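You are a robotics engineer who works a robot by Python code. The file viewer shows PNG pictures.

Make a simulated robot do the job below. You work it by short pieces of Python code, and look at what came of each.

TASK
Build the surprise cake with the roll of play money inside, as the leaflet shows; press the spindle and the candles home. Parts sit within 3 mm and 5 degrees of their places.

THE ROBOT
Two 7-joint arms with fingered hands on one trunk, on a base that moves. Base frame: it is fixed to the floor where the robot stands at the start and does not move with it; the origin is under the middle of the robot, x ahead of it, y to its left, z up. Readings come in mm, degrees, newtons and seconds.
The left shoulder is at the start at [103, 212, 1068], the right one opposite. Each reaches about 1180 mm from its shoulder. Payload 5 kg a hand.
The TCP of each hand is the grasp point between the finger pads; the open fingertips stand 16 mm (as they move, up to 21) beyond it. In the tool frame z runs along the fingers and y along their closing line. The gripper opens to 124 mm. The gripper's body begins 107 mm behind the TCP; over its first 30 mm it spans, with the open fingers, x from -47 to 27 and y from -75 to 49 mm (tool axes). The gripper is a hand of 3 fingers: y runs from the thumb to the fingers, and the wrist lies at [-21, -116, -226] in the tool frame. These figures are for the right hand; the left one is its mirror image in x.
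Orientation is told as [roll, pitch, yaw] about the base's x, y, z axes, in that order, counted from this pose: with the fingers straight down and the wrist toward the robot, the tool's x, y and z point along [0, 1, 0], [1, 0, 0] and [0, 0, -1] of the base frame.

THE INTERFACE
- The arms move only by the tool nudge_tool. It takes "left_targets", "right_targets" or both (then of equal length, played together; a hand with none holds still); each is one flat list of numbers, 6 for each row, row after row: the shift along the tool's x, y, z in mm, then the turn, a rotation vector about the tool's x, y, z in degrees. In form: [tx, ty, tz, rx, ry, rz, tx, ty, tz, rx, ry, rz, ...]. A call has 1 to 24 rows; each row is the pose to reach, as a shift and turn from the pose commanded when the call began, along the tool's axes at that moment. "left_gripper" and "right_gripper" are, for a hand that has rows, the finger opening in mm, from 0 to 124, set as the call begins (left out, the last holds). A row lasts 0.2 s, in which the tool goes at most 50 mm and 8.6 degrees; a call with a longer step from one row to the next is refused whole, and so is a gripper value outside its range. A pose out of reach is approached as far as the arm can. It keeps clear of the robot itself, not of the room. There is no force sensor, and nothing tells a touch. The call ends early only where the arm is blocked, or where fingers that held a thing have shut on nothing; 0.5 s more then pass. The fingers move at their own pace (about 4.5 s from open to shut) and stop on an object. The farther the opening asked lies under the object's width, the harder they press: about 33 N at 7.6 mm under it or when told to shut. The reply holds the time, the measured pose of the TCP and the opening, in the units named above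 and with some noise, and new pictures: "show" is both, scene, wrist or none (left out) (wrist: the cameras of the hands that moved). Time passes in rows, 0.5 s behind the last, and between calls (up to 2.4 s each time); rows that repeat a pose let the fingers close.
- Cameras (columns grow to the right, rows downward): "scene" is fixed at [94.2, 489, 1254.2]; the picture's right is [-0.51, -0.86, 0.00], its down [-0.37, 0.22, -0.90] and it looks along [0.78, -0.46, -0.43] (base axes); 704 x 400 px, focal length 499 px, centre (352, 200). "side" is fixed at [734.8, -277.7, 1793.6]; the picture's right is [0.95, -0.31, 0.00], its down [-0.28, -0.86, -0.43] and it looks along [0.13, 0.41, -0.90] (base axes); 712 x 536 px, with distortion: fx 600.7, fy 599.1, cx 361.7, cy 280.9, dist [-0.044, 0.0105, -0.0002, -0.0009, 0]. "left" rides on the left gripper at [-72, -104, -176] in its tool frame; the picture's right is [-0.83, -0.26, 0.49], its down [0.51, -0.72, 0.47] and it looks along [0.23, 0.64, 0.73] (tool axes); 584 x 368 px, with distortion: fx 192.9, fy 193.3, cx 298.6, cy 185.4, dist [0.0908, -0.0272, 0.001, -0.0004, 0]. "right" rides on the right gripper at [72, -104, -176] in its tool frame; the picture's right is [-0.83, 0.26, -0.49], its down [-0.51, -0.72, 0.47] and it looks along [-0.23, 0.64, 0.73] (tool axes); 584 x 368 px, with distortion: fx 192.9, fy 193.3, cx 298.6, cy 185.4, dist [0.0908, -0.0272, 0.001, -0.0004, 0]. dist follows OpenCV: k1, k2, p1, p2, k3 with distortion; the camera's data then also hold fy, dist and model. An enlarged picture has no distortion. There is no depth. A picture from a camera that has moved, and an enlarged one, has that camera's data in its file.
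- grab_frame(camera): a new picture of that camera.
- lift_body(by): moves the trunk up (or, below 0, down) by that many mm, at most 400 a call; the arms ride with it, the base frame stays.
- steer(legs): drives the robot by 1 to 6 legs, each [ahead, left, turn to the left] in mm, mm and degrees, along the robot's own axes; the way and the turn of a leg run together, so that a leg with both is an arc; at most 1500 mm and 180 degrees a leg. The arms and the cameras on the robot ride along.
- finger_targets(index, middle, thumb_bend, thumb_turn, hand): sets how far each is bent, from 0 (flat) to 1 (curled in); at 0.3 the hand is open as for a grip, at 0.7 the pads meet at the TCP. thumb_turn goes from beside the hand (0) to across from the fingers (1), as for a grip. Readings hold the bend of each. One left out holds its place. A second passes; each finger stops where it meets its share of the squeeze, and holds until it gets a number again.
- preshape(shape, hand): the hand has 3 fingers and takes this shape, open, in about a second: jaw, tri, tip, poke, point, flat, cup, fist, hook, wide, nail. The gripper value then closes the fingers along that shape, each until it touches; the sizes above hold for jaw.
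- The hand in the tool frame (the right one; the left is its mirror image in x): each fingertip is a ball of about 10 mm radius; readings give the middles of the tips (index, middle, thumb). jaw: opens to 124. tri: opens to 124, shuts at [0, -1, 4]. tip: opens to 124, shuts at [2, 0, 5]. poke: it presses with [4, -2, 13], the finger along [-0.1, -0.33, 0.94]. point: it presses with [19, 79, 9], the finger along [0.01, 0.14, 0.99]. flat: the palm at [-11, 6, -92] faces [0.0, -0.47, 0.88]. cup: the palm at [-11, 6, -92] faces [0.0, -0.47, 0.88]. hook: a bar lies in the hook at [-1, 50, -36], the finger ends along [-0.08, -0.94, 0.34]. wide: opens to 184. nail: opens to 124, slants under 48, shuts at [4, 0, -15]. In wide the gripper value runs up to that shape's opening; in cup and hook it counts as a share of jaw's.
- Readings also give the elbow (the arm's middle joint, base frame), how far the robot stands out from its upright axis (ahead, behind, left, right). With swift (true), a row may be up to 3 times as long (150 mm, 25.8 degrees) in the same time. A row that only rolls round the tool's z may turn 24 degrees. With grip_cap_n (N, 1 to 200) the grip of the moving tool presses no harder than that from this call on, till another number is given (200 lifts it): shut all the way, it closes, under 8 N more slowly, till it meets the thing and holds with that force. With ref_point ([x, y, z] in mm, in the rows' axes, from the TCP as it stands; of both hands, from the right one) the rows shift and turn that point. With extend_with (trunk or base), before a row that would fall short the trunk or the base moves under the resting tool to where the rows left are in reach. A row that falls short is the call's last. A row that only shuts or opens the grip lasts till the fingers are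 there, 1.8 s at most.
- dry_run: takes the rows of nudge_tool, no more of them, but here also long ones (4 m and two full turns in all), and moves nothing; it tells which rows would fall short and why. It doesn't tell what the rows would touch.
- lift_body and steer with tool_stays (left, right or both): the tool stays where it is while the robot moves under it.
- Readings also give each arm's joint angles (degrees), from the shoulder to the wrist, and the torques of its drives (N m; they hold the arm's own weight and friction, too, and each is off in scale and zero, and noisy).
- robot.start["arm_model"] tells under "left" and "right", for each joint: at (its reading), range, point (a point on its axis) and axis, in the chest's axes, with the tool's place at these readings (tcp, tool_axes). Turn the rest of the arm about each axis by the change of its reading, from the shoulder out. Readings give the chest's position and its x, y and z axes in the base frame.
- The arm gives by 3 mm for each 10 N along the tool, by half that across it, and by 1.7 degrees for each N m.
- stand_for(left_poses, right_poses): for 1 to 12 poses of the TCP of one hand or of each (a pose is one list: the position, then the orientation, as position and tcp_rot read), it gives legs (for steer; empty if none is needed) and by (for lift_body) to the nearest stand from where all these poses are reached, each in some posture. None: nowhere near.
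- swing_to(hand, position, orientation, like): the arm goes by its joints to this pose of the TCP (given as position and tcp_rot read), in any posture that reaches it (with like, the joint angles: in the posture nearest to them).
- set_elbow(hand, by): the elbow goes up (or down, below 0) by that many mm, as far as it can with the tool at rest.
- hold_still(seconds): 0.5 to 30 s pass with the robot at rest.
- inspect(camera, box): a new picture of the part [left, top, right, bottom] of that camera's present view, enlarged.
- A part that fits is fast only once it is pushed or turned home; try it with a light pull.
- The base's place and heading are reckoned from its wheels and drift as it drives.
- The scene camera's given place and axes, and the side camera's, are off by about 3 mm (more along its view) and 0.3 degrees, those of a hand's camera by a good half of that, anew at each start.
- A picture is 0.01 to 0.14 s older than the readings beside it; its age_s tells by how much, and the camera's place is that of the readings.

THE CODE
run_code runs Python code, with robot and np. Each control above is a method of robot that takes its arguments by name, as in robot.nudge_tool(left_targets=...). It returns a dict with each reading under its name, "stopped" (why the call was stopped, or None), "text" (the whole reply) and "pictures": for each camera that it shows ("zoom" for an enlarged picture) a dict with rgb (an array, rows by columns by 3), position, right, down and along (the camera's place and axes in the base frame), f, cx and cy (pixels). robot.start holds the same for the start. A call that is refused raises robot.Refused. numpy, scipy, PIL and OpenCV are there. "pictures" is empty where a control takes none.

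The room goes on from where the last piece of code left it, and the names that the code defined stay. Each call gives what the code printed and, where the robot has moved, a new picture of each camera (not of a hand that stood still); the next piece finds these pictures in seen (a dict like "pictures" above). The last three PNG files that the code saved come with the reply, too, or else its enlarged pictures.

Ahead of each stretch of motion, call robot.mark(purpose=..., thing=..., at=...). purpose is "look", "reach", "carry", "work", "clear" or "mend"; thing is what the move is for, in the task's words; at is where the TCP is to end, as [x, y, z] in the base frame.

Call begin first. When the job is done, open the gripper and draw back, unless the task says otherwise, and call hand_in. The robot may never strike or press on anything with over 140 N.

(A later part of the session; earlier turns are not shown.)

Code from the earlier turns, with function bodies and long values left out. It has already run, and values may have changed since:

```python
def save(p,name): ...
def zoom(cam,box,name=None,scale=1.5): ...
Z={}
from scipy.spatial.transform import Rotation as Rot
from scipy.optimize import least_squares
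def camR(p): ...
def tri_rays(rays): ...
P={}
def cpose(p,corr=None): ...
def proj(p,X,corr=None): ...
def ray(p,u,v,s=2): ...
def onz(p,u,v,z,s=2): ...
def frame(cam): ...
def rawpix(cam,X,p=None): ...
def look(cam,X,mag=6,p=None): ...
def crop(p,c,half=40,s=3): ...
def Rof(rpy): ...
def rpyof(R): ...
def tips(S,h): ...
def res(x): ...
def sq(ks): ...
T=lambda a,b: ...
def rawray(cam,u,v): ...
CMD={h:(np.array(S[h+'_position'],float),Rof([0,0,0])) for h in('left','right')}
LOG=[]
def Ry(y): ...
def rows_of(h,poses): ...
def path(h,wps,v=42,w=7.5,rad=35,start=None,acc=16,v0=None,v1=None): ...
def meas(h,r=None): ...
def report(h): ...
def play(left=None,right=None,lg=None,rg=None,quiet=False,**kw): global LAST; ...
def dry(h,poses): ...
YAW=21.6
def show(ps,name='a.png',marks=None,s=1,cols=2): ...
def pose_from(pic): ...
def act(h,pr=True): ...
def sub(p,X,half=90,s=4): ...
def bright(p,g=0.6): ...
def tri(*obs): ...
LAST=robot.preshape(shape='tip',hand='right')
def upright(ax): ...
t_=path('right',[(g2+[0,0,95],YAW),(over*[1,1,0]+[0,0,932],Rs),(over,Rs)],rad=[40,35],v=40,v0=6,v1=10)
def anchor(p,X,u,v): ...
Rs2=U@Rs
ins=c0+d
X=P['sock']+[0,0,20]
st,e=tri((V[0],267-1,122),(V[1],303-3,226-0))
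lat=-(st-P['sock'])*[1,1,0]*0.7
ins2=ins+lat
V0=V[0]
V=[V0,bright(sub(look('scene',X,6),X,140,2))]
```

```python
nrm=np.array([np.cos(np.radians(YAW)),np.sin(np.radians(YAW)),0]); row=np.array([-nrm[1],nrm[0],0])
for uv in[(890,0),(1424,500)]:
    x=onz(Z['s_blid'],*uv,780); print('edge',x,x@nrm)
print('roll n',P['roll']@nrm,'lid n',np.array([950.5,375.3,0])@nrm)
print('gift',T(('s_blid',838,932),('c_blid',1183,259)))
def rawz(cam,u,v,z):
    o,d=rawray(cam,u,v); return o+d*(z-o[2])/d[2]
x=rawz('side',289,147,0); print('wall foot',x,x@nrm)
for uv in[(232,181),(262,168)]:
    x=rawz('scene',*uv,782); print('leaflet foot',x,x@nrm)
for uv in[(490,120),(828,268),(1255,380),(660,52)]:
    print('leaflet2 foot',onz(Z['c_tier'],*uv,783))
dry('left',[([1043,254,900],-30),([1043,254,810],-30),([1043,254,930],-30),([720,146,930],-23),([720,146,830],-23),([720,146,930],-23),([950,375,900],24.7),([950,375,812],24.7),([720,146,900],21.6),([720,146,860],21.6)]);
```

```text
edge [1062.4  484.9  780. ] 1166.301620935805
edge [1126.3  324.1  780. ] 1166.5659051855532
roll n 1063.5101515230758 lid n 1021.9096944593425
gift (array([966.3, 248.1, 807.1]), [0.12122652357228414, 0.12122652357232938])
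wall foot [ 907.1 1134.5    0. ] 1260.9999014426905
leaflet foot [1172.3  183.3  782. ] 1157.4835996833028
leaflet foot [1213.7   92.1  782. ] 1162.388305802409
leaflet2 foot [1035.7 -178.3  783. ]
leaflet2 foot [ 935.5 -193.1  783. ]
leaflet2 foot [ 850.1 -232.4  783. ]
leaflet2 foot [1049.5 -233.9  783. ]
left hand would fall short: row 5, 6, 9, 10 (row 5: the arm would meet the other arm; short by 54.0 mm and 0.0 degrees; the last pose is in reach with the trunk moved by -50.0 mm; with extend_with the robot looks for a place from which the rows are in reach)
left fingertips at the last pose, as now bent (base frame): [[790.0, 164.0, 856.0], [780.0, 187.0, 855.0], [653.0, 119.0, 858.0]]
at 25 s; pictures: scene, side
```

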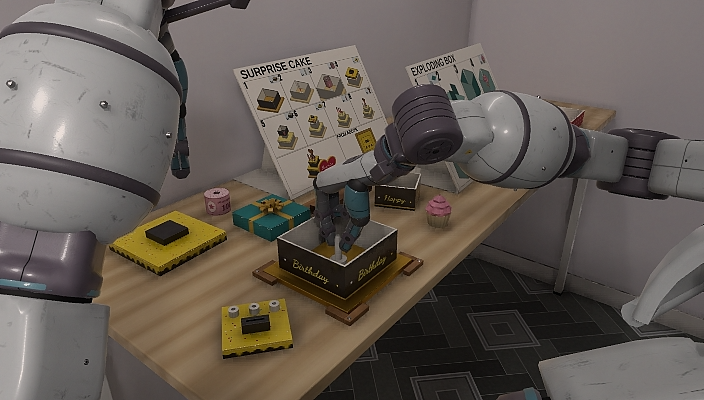

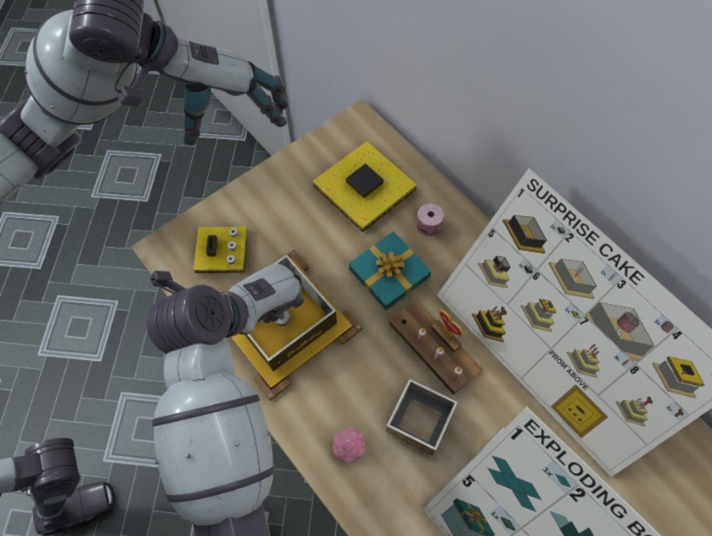

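```python
park=np.array([730,-120,965.])
robot.mark(purpose='clear',thing='spindle',at=park.tolist())
n0=ins2-[0,0,24.3]
play(right=[(n0,Rs2)],quiet=True)
play(right=[(n0,Rs2)]*3+path('right',[(n0+[0,0,45],Rs2)],acc=12,v1=60),rg=32,grip_cap_n=200)
YR=-23
gr=np.array([1043,254.6,813])-Ry(YR)@np.array([4,1,0])
robot.mark(purpose='reach',thing='roll of play money',at=gr.tolist())
tl_=path('left',[(gr+[-10,5,130],YR),(gr+[0,0,32],YR)],rad=60)
tr_=path('right',[(n0+[0,0,115],YAW),(park,0)],rad=50)
print(len(tl_),len(tr_))
play(left=tl_,right=tr_,lg=74)
LAST=robot.preshape(shape='jaw',hand='right'); report('left')
```

```text
right t 28.2 pos [720.3 143.5 880.3] rot [0.7, -4.3, 21.4] err [-0.07, 0.28, 0.25] w 32.7 tips [[0.9, 26.4, 5.2], [-13.7, -4.3, -56.3], [0.1, -27.3, 3.1]] stop None
12 10
left t 31.0 pos [1039.3  250.9  844.6] rot [0.1, 0.2, -23.1] err [-1.22, -0.41, -0.4] w 74.4 tips [[-7.6, 46.3, 5.8], [15.8, 46.7, 4.6], [-0.5, -48.8, 4.1]] stop None
right t 31.0 pos [ 729.9 -119.8  965.3] rot [0.0, -0.1, -0.1] err [-0.1, 0.2, 0.3] w 32.7 tips [[0.9, 26.4, 5.2], [-13.7, -4.3, -56.3], [0.1, -27.3, 3.1]] stop None
left t 31.9 pos [1039.3  251.3  844.4] rot [0.1, 0.2, -23.1] err [-1.22, -0.01, -0.6] w 74.4 tips [[-7.6, 46.3, 5.8], [15.8, 46.7, 4.6], [-0.5, -48.8, 4.1]] stop None
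at 32 s; pictures: scene, right, left, side
```

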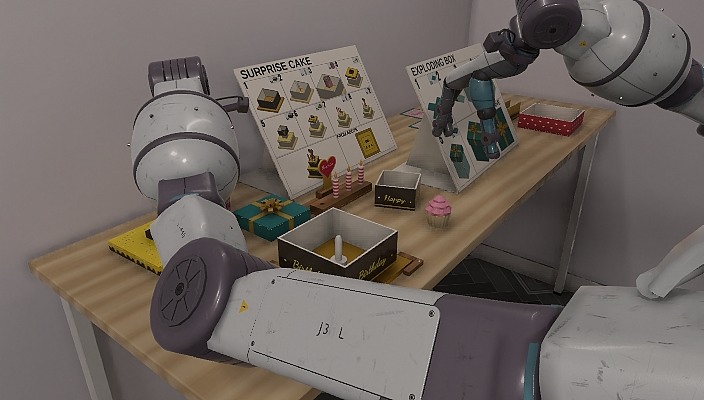

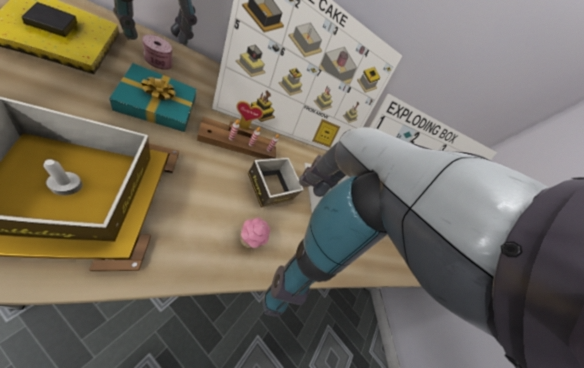

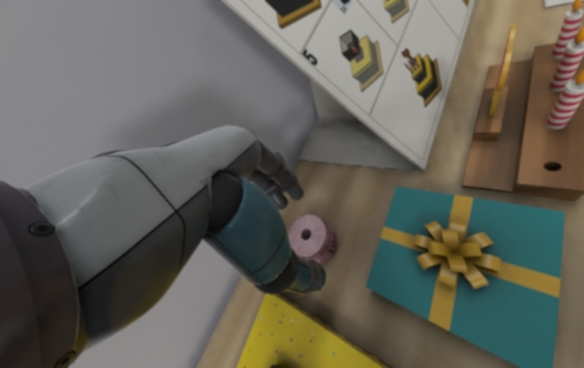

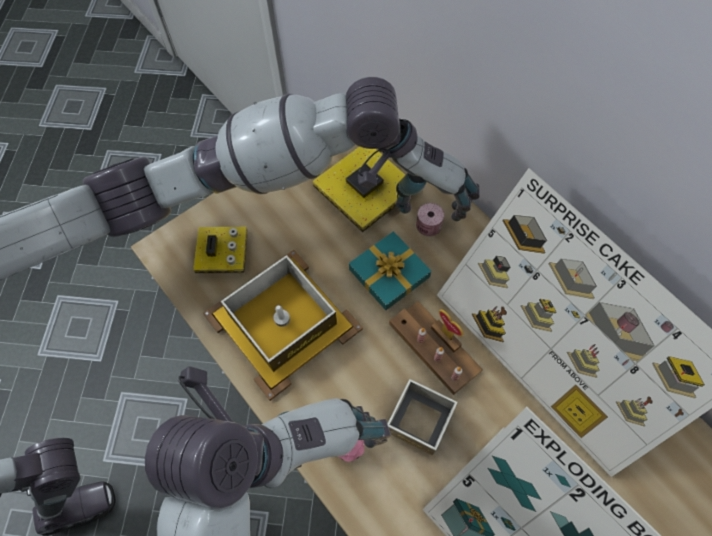

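```python
act('left')
X=P['sock']+[0,0,25]
V=[bright(sub(look('side',X,6),X,115,2)),bright(sub(look('scene',X,5),X,115,2)),bright(sub(look('right',X,5),X,115,2))]
X2=P['roll']
V+=[bright(sub(look('side',X2,3),X2,115,2)),bright(sub(look('left',X2,2),X2,115,2)),bright(sub(look('right',X2,5),X2,115,2))]
show(V,marks=[P['sock']+[0,0,44],P['roll']]+list(tips(LAST,'left')),cols=3)
```

```text
act left [1039.3  250.9  845.6] [0.13, 0.15, -23.01] err [-1.26, -0.43, 0.59]
at 32 s; pictures: a.png
```

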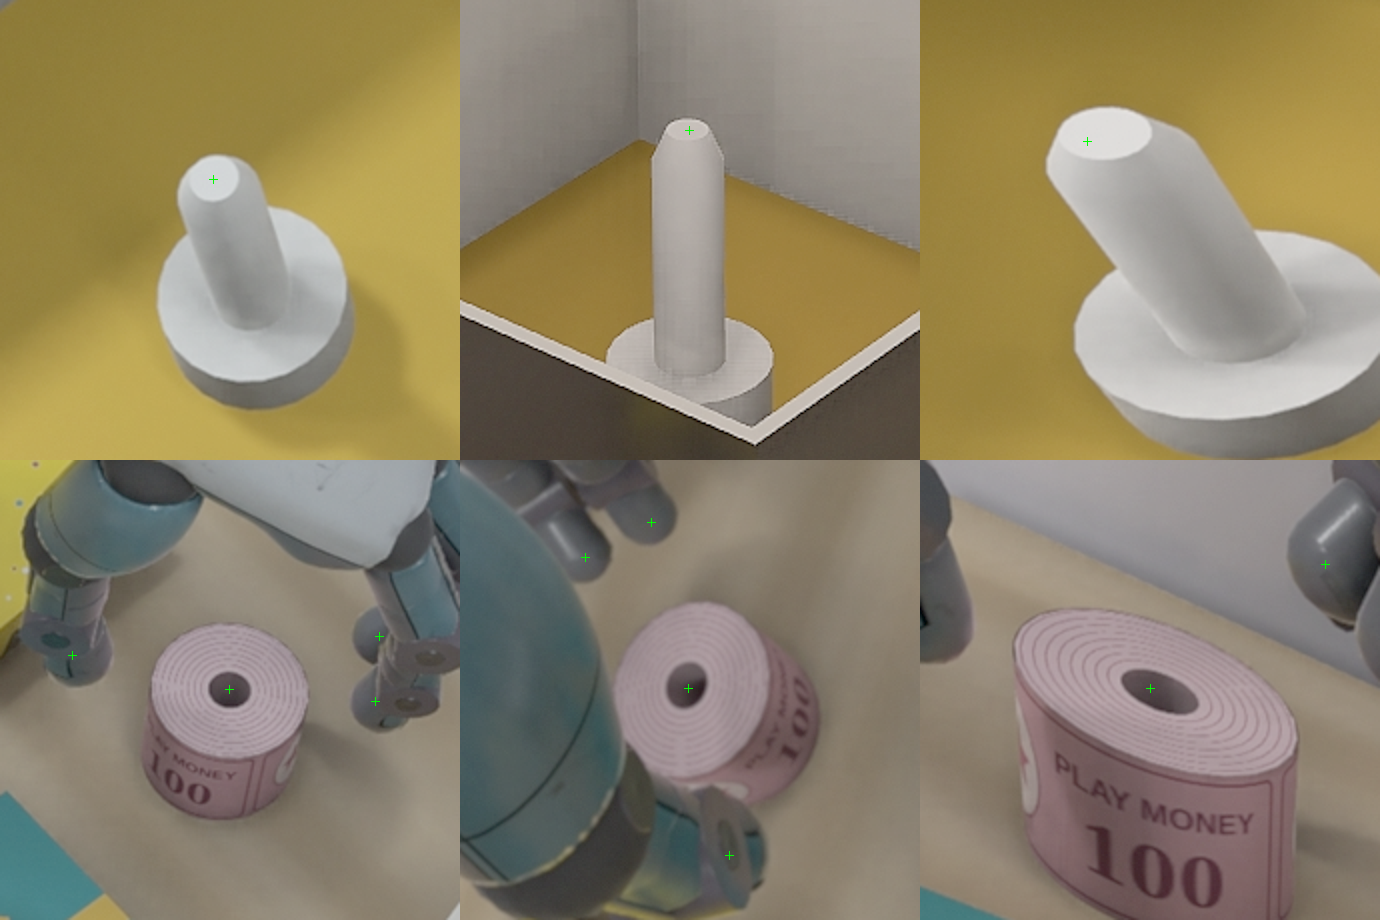

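```python
gr2=gr+[0.7,0.3,0]
play(left=path('left',[(gr2,YR)],acc=12),lg=60,quiet=True)
play(left=[(gr2,YR)],lg=0,grip_cap_n=15)
assert 44<LAST['left_width']<53
SP=P['sock']+[0,0,44]
ov=np.array([SP[0],SP[1],887.])-Ry(YR)@np.array([4,1,0])
robot.mark(purpose='carry',thing='roll of play money',at=(ov-[0,0,52]).tolist())
t_=path('left',[(gr2+[0,0,115],YR),(ov+[0,0,45],YR),(ov,YR)],rad=[55,35],v0=10,v1=10); print(len(t_))
play(left=t_)
```

```text
left t 34.6 pos [1041.2  250.4  812.3] rot [0.1, 0.2, -23.1] err [-0.02, -1.21, -0.7] w 40.1 tips [[-8.8, 27.8, 5.1], [16.1, 30.2, 5.7], [-1.3, -30.0, 3.6]] stop None
Traceback (most recent call last):
  File "code39", line 5, in <module>
    assert 44<LAST['left_width']<53
           ^^^^^^^^^^^^^^^^^^^^^^^^
AssertionError
at 35 s; pictures: scene, left, side
```

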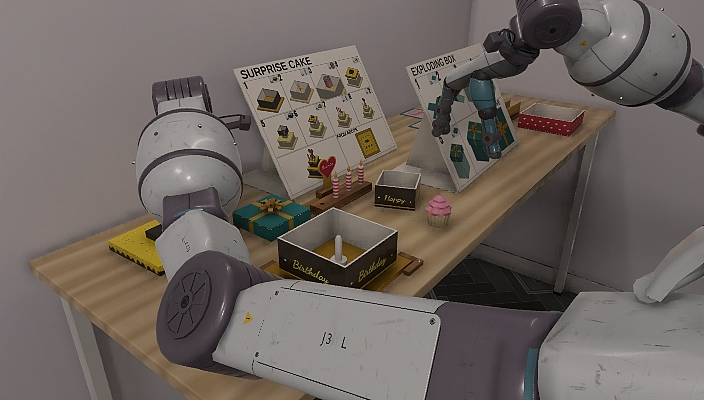

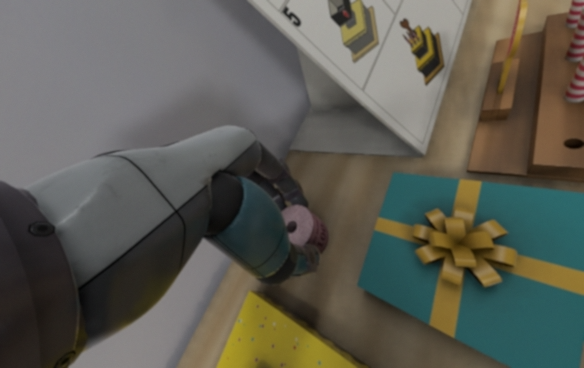

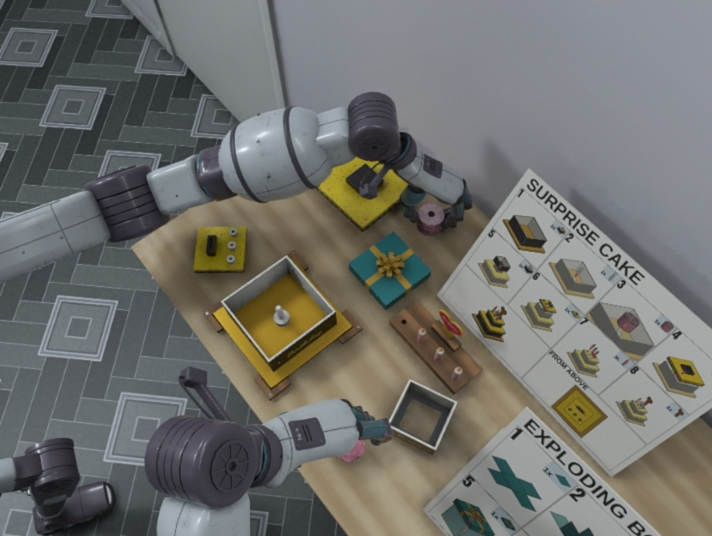

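```python
act('left')
def circ(c,r,n=40,ax=None):
    a=np.linspace(0,2*np.pi,n); X=np.stack([r*np.cos(a),r*np.sin(a),0*a],1)
    if ax is not None: X=X@ax.T
    return np.asarray(c)+X
X=SP+[0,0,22]
V=[bright(sub(look('side',X,6),X,170,2)),bright(sub(look('scene',X,5),X,170,2)),bright(sub(look('right',X,3),X,170,2)),bright(sub(look('left',X,3),X,170,2))]
show(V,marks=[SP,SP+[0,0,48.3]])
```

```text
act left [1042.7  251.1  812.9] [0.14, 0.11, -23.0] err [1.46, -0.52, -0.13]
Traceback (most recent call last):
  File "code40", line 7, in <module>
    X=SP+[0,0,22]
      ^^
NameError: name 'SP' is not defined
at 35 s; pictures: none, as the robot has not moved
```

```python
SP=P['sock']+[0,0,44]
X2=P['roll']-[0,0,10]
V=[bright(sub(look('side',X2,4),X2,115,2)),bright(sub(look('left',X2,2),X2,115,2)),bright(sub(look('right',X2,3),X2,115,2))]
show(V,marks=[P['roll'],circ(P['roll'],25),circ(P['roll']-[0,0,40],25)]+list(tips(LAST,'left')),cols=3)
```

```text
at 35 s; pictures: a.png
```

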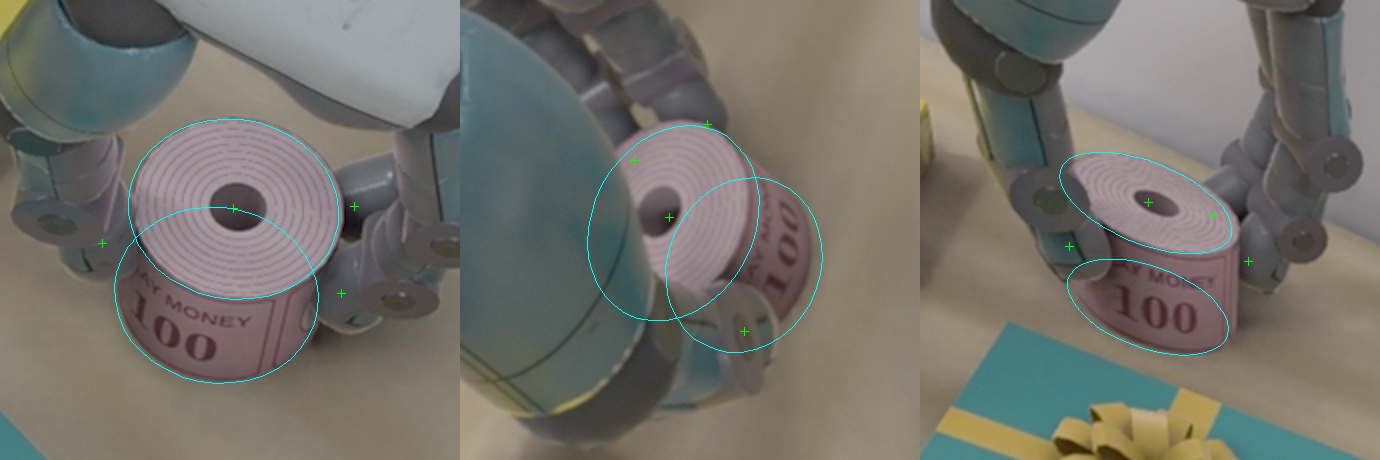

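```python
ov=np.array([SP[0],SP[1],887.])-Ry(YR)@np.array([4.3,1,0])
robot.mark(purpose='carry',thing='roll of play money',at=(ov-[0,0,52]).tolist())
t_=path('left',[(gr2+[0,0,115],YR),(ov+[0,0,45],YR),(ov,YR)],rad=[55,35],v0=10,v1=10); print(len(t_))
play(left=t_)
```

```text
15
left t 38.0 pos [718.2 140.4 886.9] rot [0.2, 0.1, -22.9] err [0.52, -2.16, -0.1] w 38.7 tips [[-8.8, 27.8, 5.1], [17.0, 29.4, 5.0], [0.8, -30.8, 3.8]] stop None
at 38 s; pictures: scene, left, side
```

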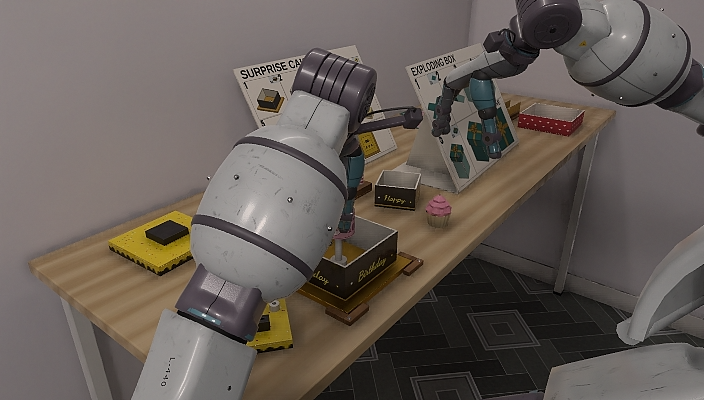

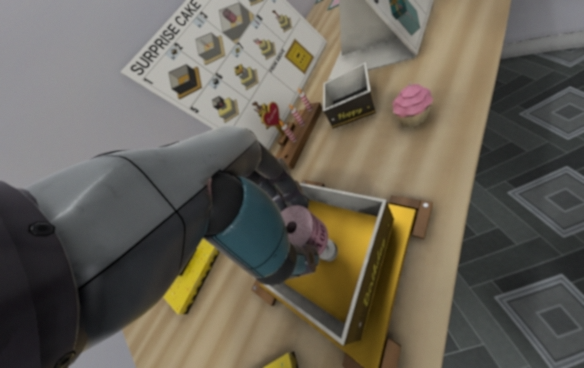

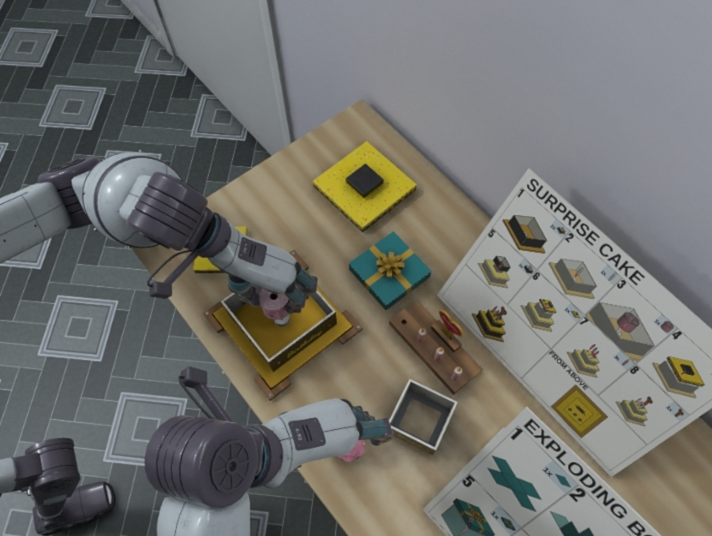

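```python
act('left')
X=SP+[0,0,22]
V=[bright(sub(look('side',X,6),X,150,2)),bright(sub(look('scene',X,5),X,150,2)),bright(sub(look('right',X,2),X,150,2)),bright(sub(look('left',X,3),X,150,2))]
show(V,marks=[SP,SP+[0,0,48.3]])
```

```text
act left [718.8 139.  888.2] [0.11, -0.05, -22.96] err [1.09, -3.57, 1.22]
at 38 s; pictures: a.png
```

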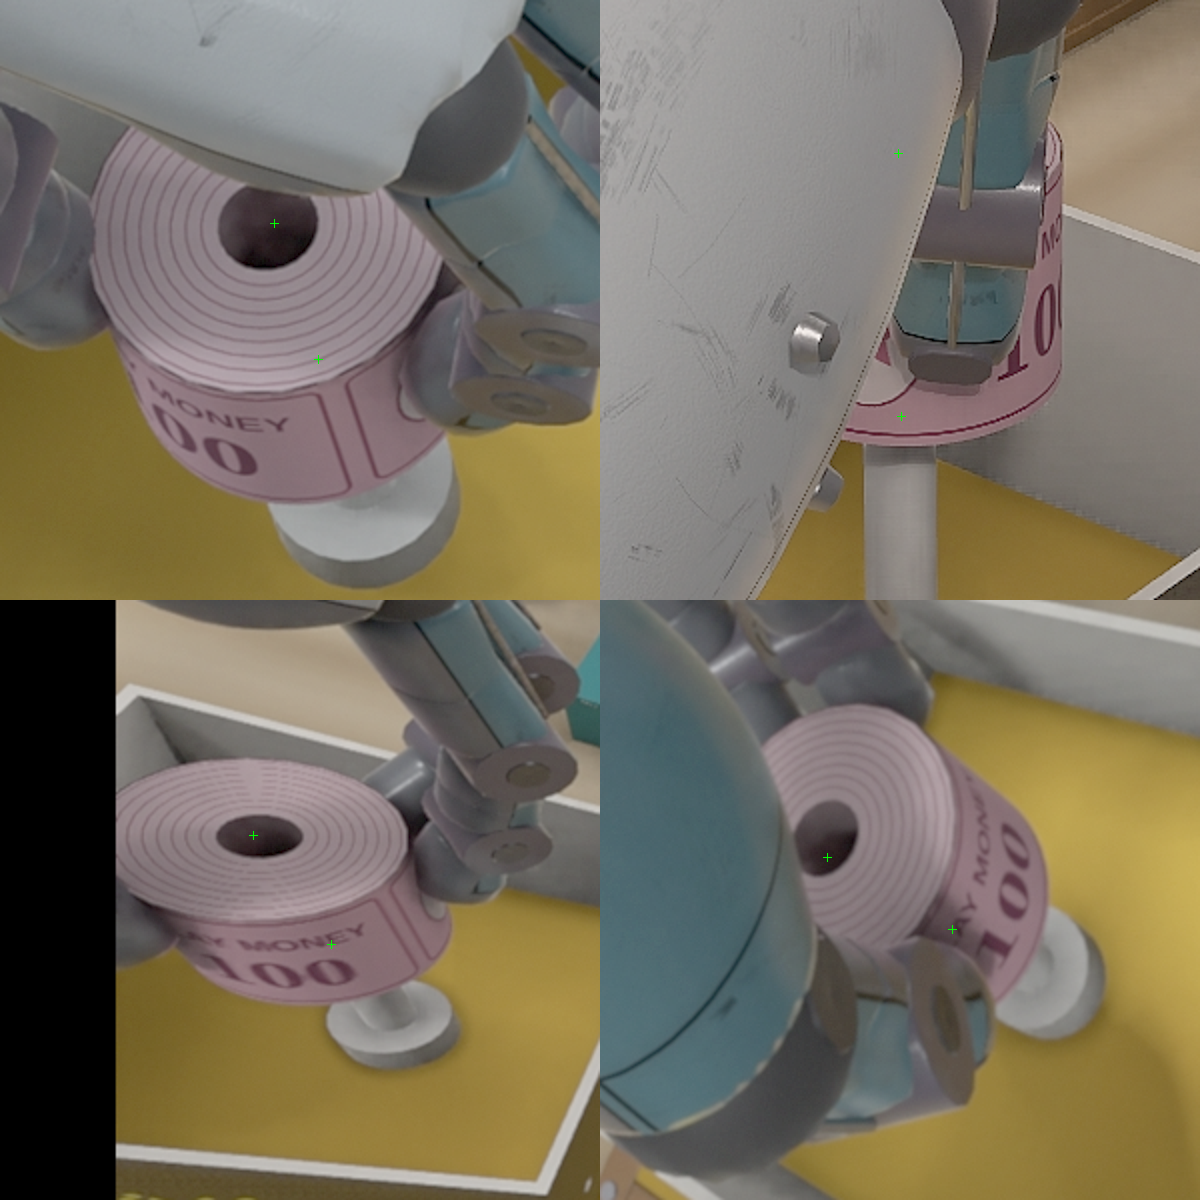

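```python
W=[V[0],V[1],anchor(V[2],P['sock'],389,416)]
def dist_poly(uv,poly):
    a,b=poly[:-1],poly[1:]; t=np.clip(((uv-a)*(b-a)).sum(1)/((b-a)**2).sum(1),0,1); return np.linalg.norm(a+t[:,None]*(b-a)-uv,axis=1).min()
def rr(x):
    Rm=Rot.from_rotvec([x[3],x[4],0],degrees=True).as_matrix(); top=x[:3]; bot=top-40*Rm[:,2]; r=[]
    r+=list(proj(W[0],top)-[268,226])+list(proj(W[2],top)-[259.5,235.5])
    for i,pts in[(0,[(330,503),(250,492),(400,478),(160,428)]),(1,[(300,446),(440,408),(463,355)]),(2,[(320,402),(452,325),(200,370)])]:
        pl=proj(W[i],circ(bot,25,120,Rm)); r+=[dist_poly(np.array(u,float),pl) for u in pts]
    r.append(dist_poly(np.array([462,152.]),proj(W[1],circ(top,25,120,Rm))))
    return r
s_=least_squares(rr,np.r_[SP+[-1,-1,48.3],0.1,0.1]); x=s_.x; print(x[:3]-SP,x[3:],s_.fun)
Rm=Rot.from_rotvec([x[3],x[4],0],degrees=True).as_matrix(); print('bottom',x[:3]-40*Rm[:,2]-SP)
```

```text
[-0.8 -0.7 49.4] [-0.5 -1.3] [ 1.5  1.2 -3.2 -1.8  0.3  5.4  0.1  1.8  0.9  2.6  4.9  0.5  1.7  1.4  0. ]
bottom [ 0.1 -1.1  9.4]
at 38 s; pictures: none, as the robot has not moved
```

```python
Rr=Rot.from_rotvec([0.3,0.8,0],degrees=True).as_matrix()@Ry(YR)
o2=ov+[0.3,1.0,0]
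play(left=[(o2-[0,0,z],Rr) for z in(2,6,10,14,19,26,35,44,50,53,54)]); print(LAST['left_joint torques'],LOG[-2][0]['left_joint torques'])
act('left')
X=SP+[0,0,-10]
V=[bright(sub(look('side',X,4),X,150,2)),bright(sub(look('right',X,2),X,150,2))]
show(V,marks=[SP,circ(SP-[0,0,4],25)])
```

```text
left t 40.3 pos [716.3 142.  834.3] rot [0.1, 0.4, -22.9] err [-1.68, -1.56, 1.3] w 39.1 tips [[-8.8, 27.8, 5.1], [17.0, 29.4, 5.0], [-0.5, -30.9, 3.1]] stop None
[33.14, 9.26, 13.05, 4.88, -0.18, 0.72, 0.45] [36.39, 8.15, 14.11, 4.19, -0.15, 1.34, 0.49]
 act left [718.7 142.  834.4] [0.13, 0.46, -22.92] err [0.77, -1.52, 1.44]
at 40 s; pictures: scene, left, side, a.png
```

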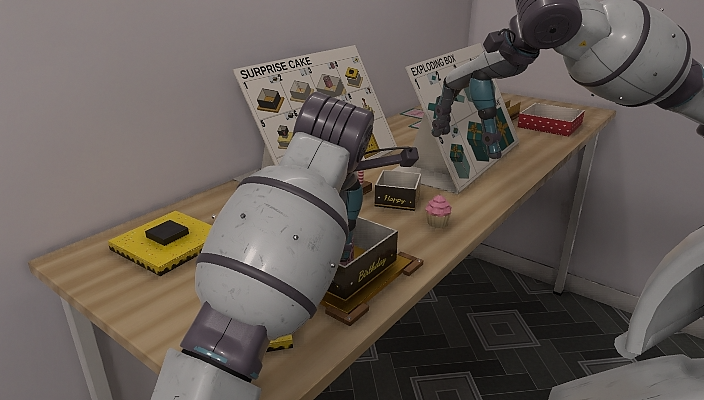

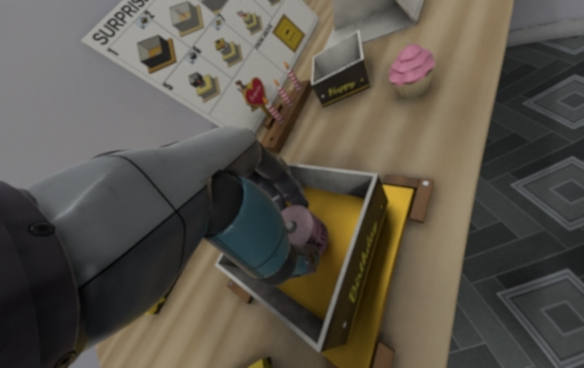

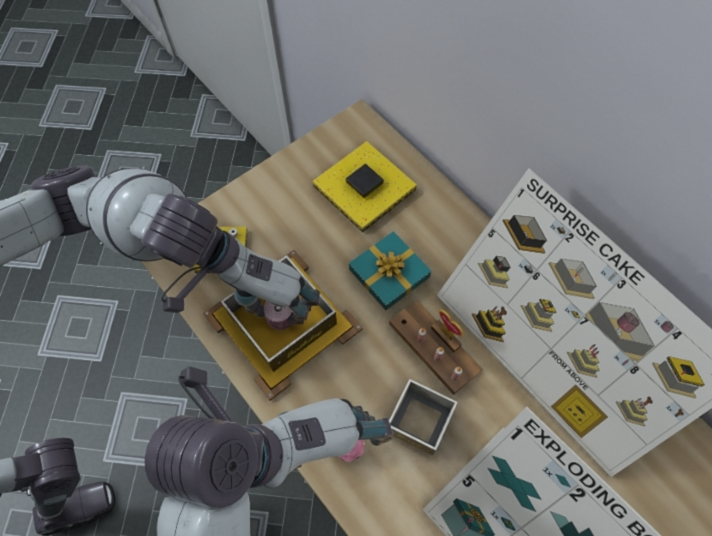

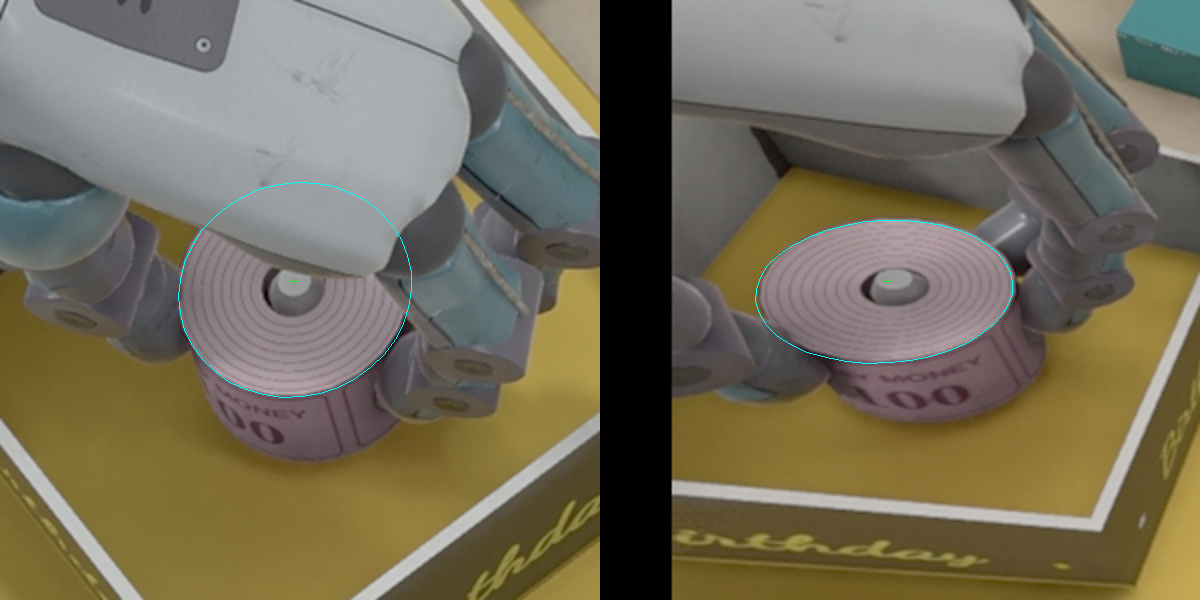

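```python
YL=-65.3
KN=np.array([950.6,375.2,812.])
gl=np.array([KN[0],KN[1],814.5])-Ry(YL)@np.array([3,0.3,0])
c0=CMD['left'][0].copy()
dry('left',[(c0+[0,0,80],YR),(gl+[0,0,90],YL),(gl,YL),(gl+[0,0,90],YL),([720,146,900],-68.4),([720,146,865],-68.4)])
robot.mark(purpose='clear',thing='roll of play money',at=(c0+[0,0,60]).tolist())
play(left=[(c0+[0,0,0.7],Rr)],lg=58,quiet=True)
robot.mark(purpose='reach',thing='big lid',at=gl.tolist())
t_=path('left',[(c0+[0,0,95],YR),(gl+[0,0,95],YL),(gl+[0,0,20],YL)],rad=[45,50],v0=12); print(len(t_))
play(left=t_[:4],quiet=True) if False else None
play(left=t_,lg=66)
```

```text
every row is in reach
left fingertips at the last pose, as now bent (base frame): [[722.0, 116.0, 860.0], [746.0, 125.0, 861.0], [709.0, 174.0, 862.0]]
14
left t 45.0 pos [945.5 375.2 833.5] rot [0.1, 0.1, -65.3] err [-2.25, 0.98, -1.0] w 64.6 tips [[-7.5, 43.0, 4.0], [16.2, 42.9, 5.4], [0.4, -43.5, 2.8]] stop None
at 45 s; pictures: scene, left, side
```

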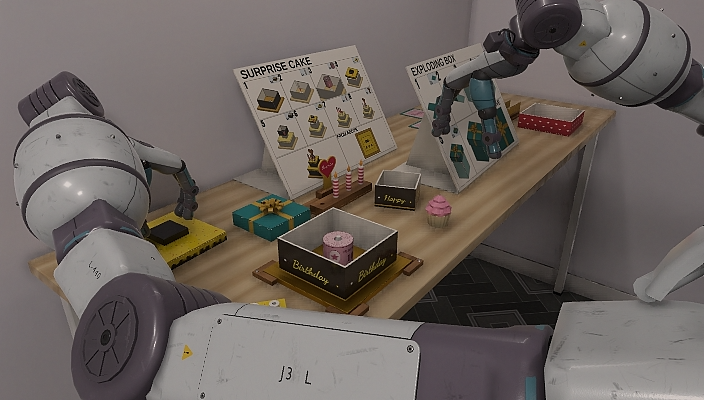

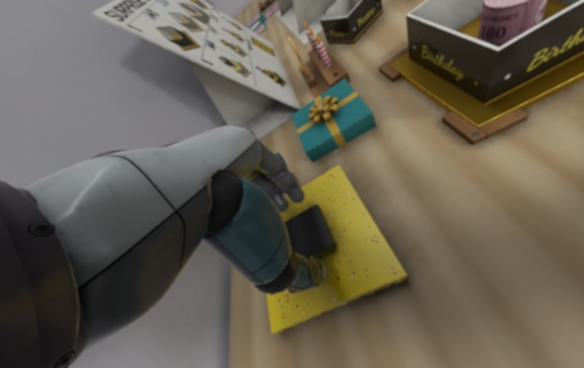

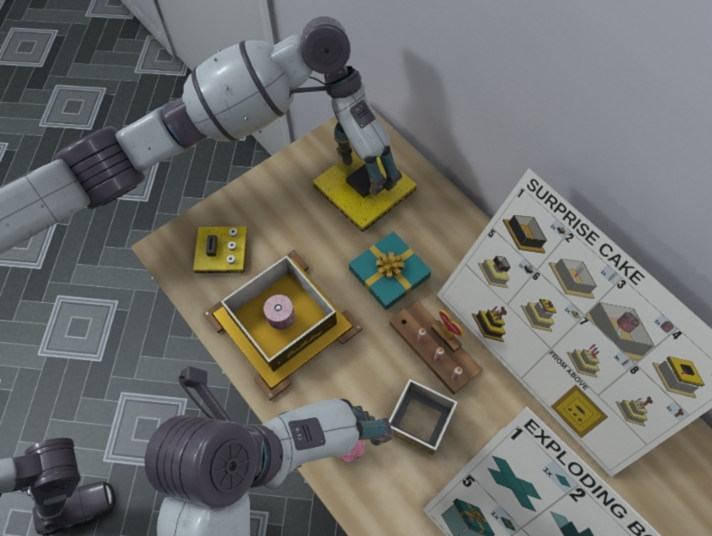

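```python
act('left')
def square(c,w,yaw,Rm=None,h=None):
    h=h or w
    X=np.array([[-w,h,0],[w,h,0],[w,-h,0],[-w,-h,0],[-w,h,0]])/2@Rot.from_euler('z',yaw,degrees=True).as_matrix().T
    if Rm is not None: X=X@Rm.T
    return np.asarray(c)+X
BC=np.array([720.1,145.9,849.5])
V=[look('side',BC,4.5),bright(look('side',KN,4.5)),bright(look('left',KN,2.5)),bright(look('right',KN,4))]
show(V,marks=list(square(BC,140,YAW)[:4])+list(square(KN,53,24.7)[:4])+list(tips(LAST,'left')))
```

```text
act left [947.4 375.1 832.4] [0.01, 0.12, -65.41] err [-0.39, 0.87, -2.1]
at 45 s; pictures: a.png
```

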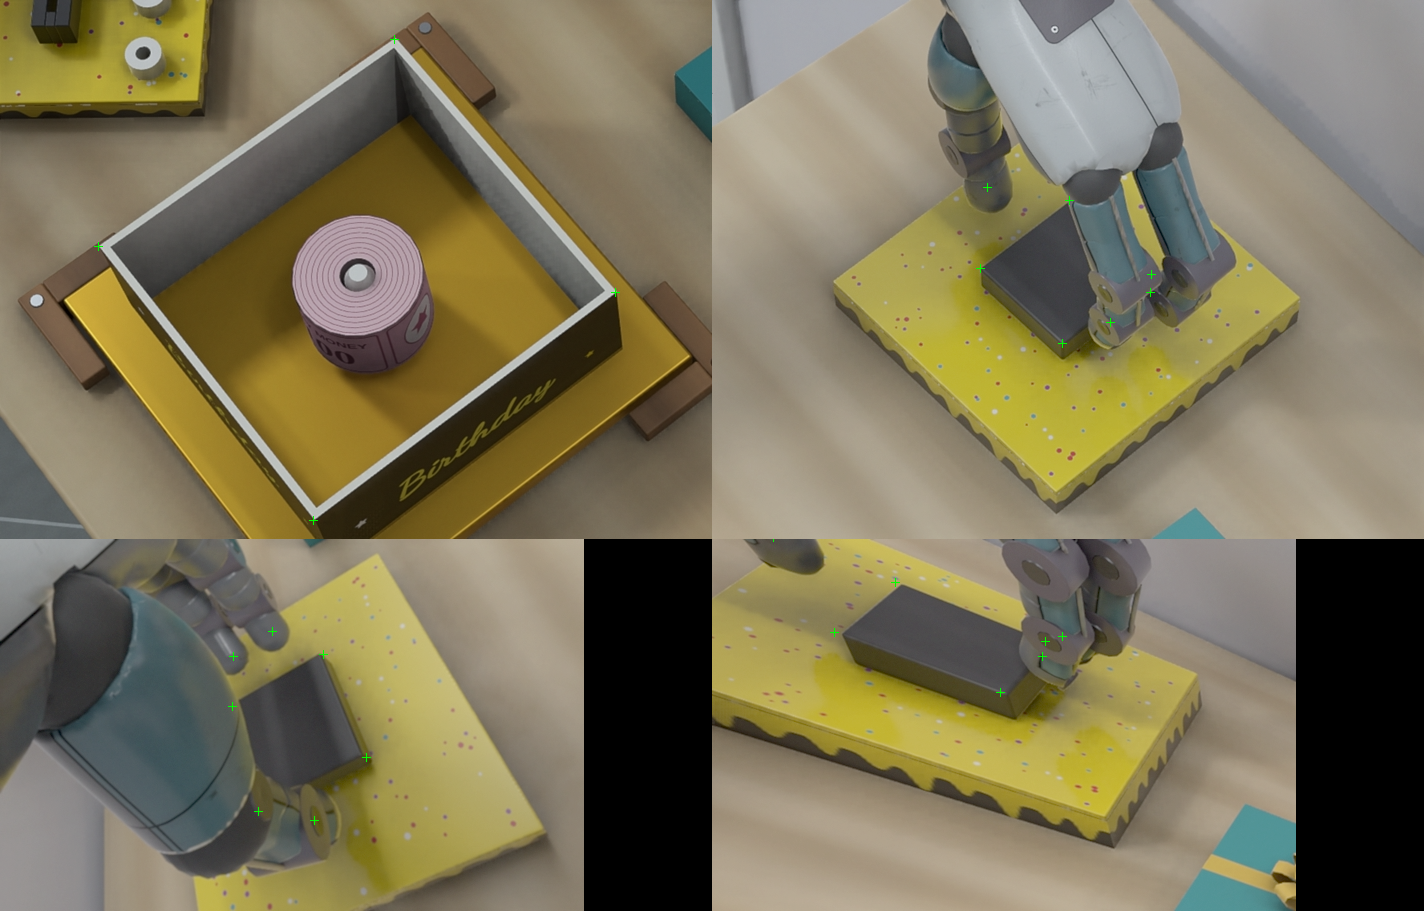

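```python
gl2=gl+[1,-0.8,0.2]
play(left=path('left',[(gl2,YL)],acc=8),quiet=True)
play(left=[(gl2,YL)],lg=0,grip_cap_n=18)
```

```text
left t 47.8 pos [948.5 373.2 815.1] rot [0.0, 0.0, -65.2] err [-0.25, -0.22, 0.4] w 47.2 tips [[-7.8, 30.3, 5.2], [15.6, 32.3, 4.1], [-0.2, -37.4, 4.6]] stop None
at 48 s; pictures: scene, left, side
```

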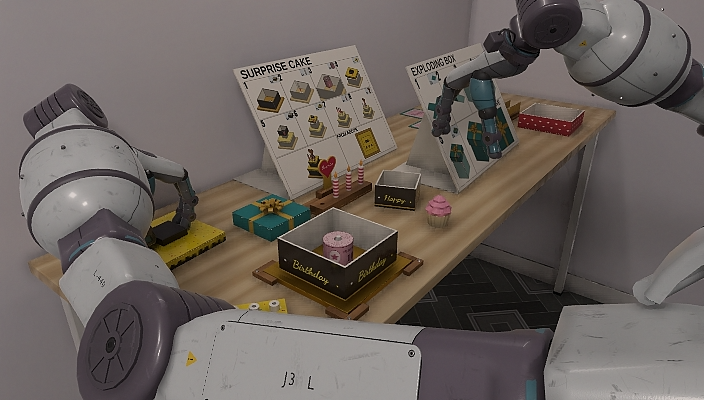

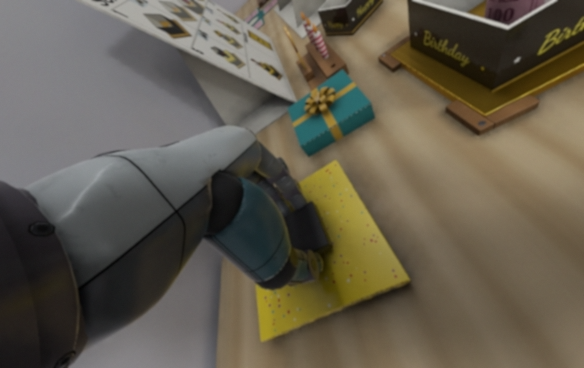

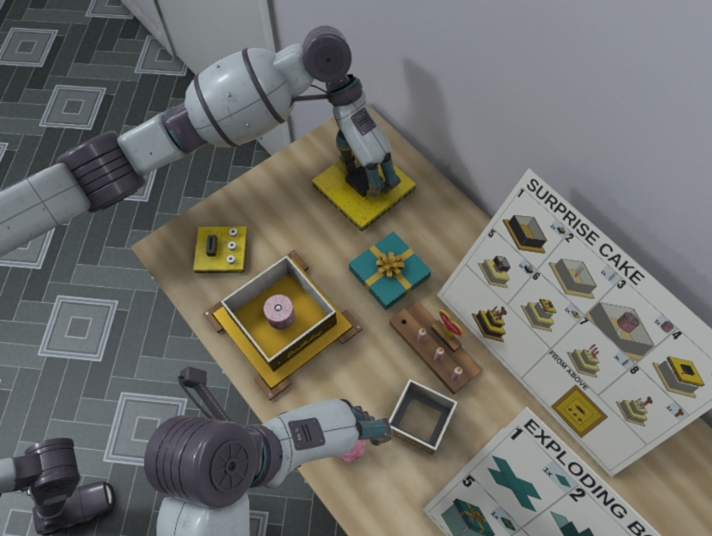

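```python
from scipy.ndimage import map_coordinates, gaussian_filter
def edge_pts(p,a,b,n=25,rng=6,minstr=6,t0=0.06,t1=0.94):
    """strongest colour edge near the projected segment a-b"""
    if '_g' not in p: p['_g']=gaussian_filter(np.asarray(p['rgb'],float),(0.7,0.7,0))
    G=p['_g']; ua,ub=proj(p,a),proj(p,b); d=(ub-ua)/np.linalg.norm(ub-ua); nn=np.array([-d[1],d[0]]); out=[]
    s=np.arange(-rng,rng+.01,0.25)
    for t in np.linspace(t0,t1,n):
        c=ua+t*(ub-ua)
        if not(rng+3<c[0]<G.shape[1]-rng-3 and rng+3<c[1]<G.shape[0]-rng-3): continue
        q=c+s[:,None,None]*nn+np.arange(-3,4)[None,:,None]*d
        pr=np.stack([map_coordinates(G[...,k],[q[...,1]-.5,q[...,0]-.5],order=1).mean(1) for k in range(3)],1)
        g=np.linalg.norm(pr[4:]-pr[:-4],axis=1); i=int(g.argmax())
        if g[i]>minstr and 0<i<len(g)-1: out.append(c+s[i+2]*nn)
    return np.array(out).reshape(-1,2)
def sqpose(x,w): return square(x[:3],w,x[3],Rot.from_rotvec([x[4],x[5],0],degrees=True).as_matrix())
def fit_square(views,x0,w,sig=(5,5,5,3,2,2),rngs=(7,3,2),pr=True):
    x=np.array(x0,float); x0=x.copy()
    for rng in rngs:
        C=sqpose(x,w); E=[(p,i,edge_pts(p,C[i],C[i+1],rng=rng)) for p,ids in views for i in ids]
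        def f(x):
            C=sqpose(x,w); r=[(x-x0)/np.array(sig)]
            for p,i,pts in E:
                ua,ub=proj(p,C[i]),proj(p,C[i+1]); d=(ub-ua)/np.linalg.norm(ub-ua); e=(pts-ua)@np.array([-d[1],d[0]])
                r.append(np.sign(e)*np.sqrt(np.log1p((e/0.7)**2))*0.7)
            return np.concatenate(r)
        s=least_squares(f,x); x=s.x
    if pr: print('fit',np.round(x,2).tolist(),'n',[len(e[2]) for e in E],'rms %.2f'%np.sqrt(np.mean(s.fun[6:]**2)))
    return x
vs,vc=look('side',BC,4.5),look('scene',BC,4.5)
BP=fit_square([(vs,range(4)),(vc,range(4))],[*BC,YAW,0,0],140,sig=(3,3,1,2,.1,.1),rngs=(2.5,2,2))
act('left')
V=[look('side',KN,5),bright(look('right',KN,4))]
LP=fit_square([(V[0],range(4))],[950.5,375.3,798.5,24.7,0,0],145.8,sig=(3,3,1,2,1,1))
show(V,marks=list(sqpose(LP,145.8)[:4])+list(tips(LAST,'left')))
```

```text
fit [720.5, 146.3, 849.76, 21.63, -0.01, -0.12] n [25, 25, 25, 25, 25, 25, 25, 25] rms 0.35
 act left [948.1 372.8 814.3] [-0.03, -0.05, -65.3] err [-0.67, -0.63, -0.45]
fit [949.26, 376.64, 799.45, 24.57, 0.21, -0.27] n [14, 12, 25, 25] rms 0.27
at 48 s; pictures: a.png
```

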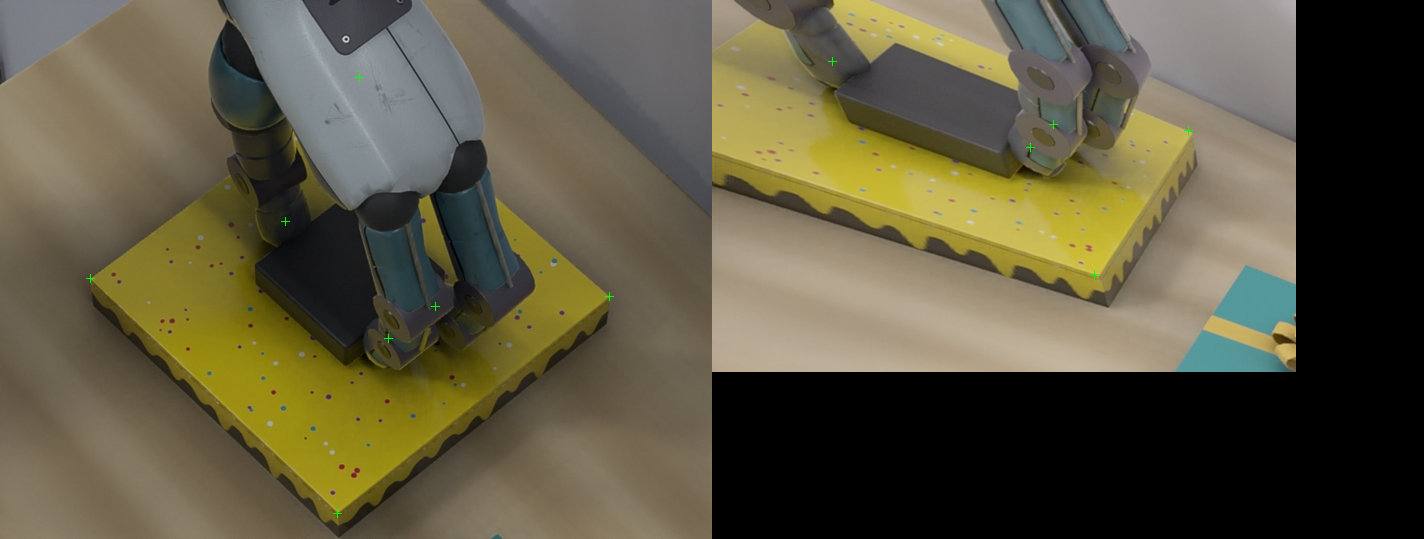

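```python
YB=YL+(BP[3]-LP[3])
offT=Ry(YL).T@np.array([1.0,3.8,0])
ol=np.array([BP[0],BP[1],891.])-Ry(YB)@offT+[0,1.0,0]
robot.mark(purpose='carry',thing='big lid',at=(ol-[0,0,22]).tolist())
t_=path('left',[(gl2+[0,0,105],YL),(ol+[0,0,28],YB),(ol,YB)],rad=[50,24],v=38,v0=8,v1=8); print(len(t_))
play(left=t_)
```

```text
16
left t 51.5 pos [719.7 143.1 891.1] rot [-0.3, 0.2, -68.1] err [0.39, -0.46, 0.1] w 46.6 tips [[-7.8, 30.3, 5.2], [15.8, 32.0, 4.9], [-0.8, -37.3, 4.2]] stop None
at 52 s; pictures: scene, left, side
```

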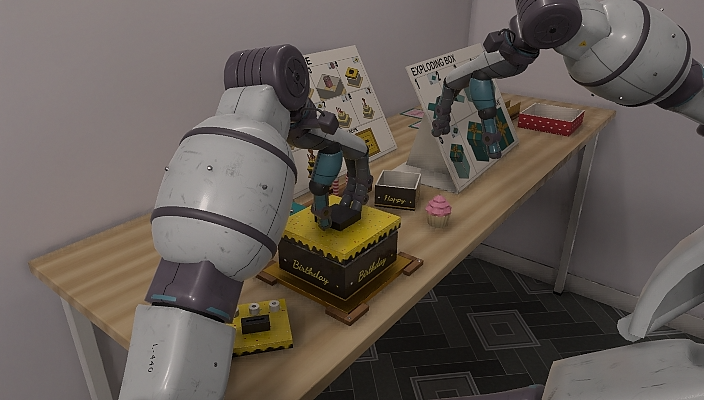

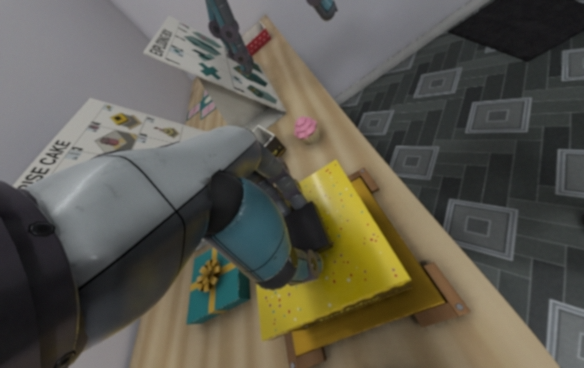

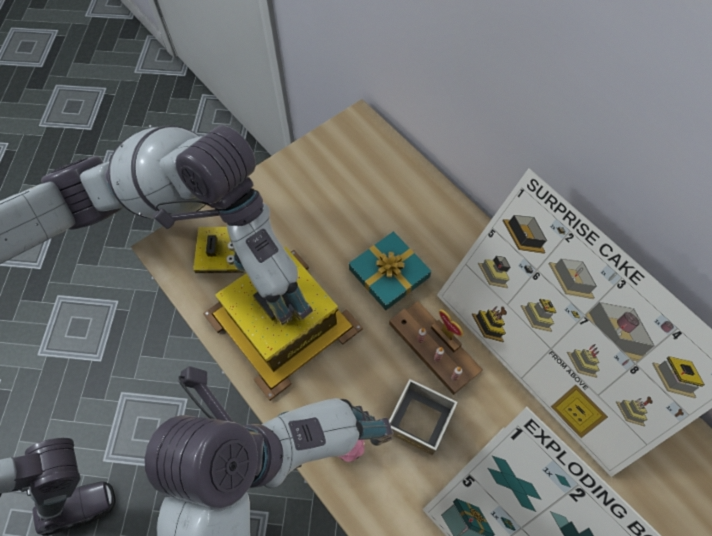

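```python
act('left')
X=np.array([BP[0],BP[1],875.])
V=[look('side',X-[0,0,15],4),bright(look('scene',X-[0,0,15],4)),bright(look('left',X,1.6)),bright(look('right',X,2))]
LP2=fit_square([(V[0],range(4)),(V[1],range(4))],[*X,YAW,0,0],145.8,sig=(5,5,3,3,2,2),rngs=(8,4,2))
show(V,marks=list(sqpose(LP2,145.8)[:4]))
```

```text
act left [719.3 142.8 891.9] [-0.31, 0.06, -68.11] err [-0.05, -0.77, 0.9]
fit [720.89, 146.76, 874.44, 21.38, -0.04, 0.67] n [17, 25, 25, 19, 21, 12, 19, 25] rms 0.37
at 52 s; pictures: a.png
```

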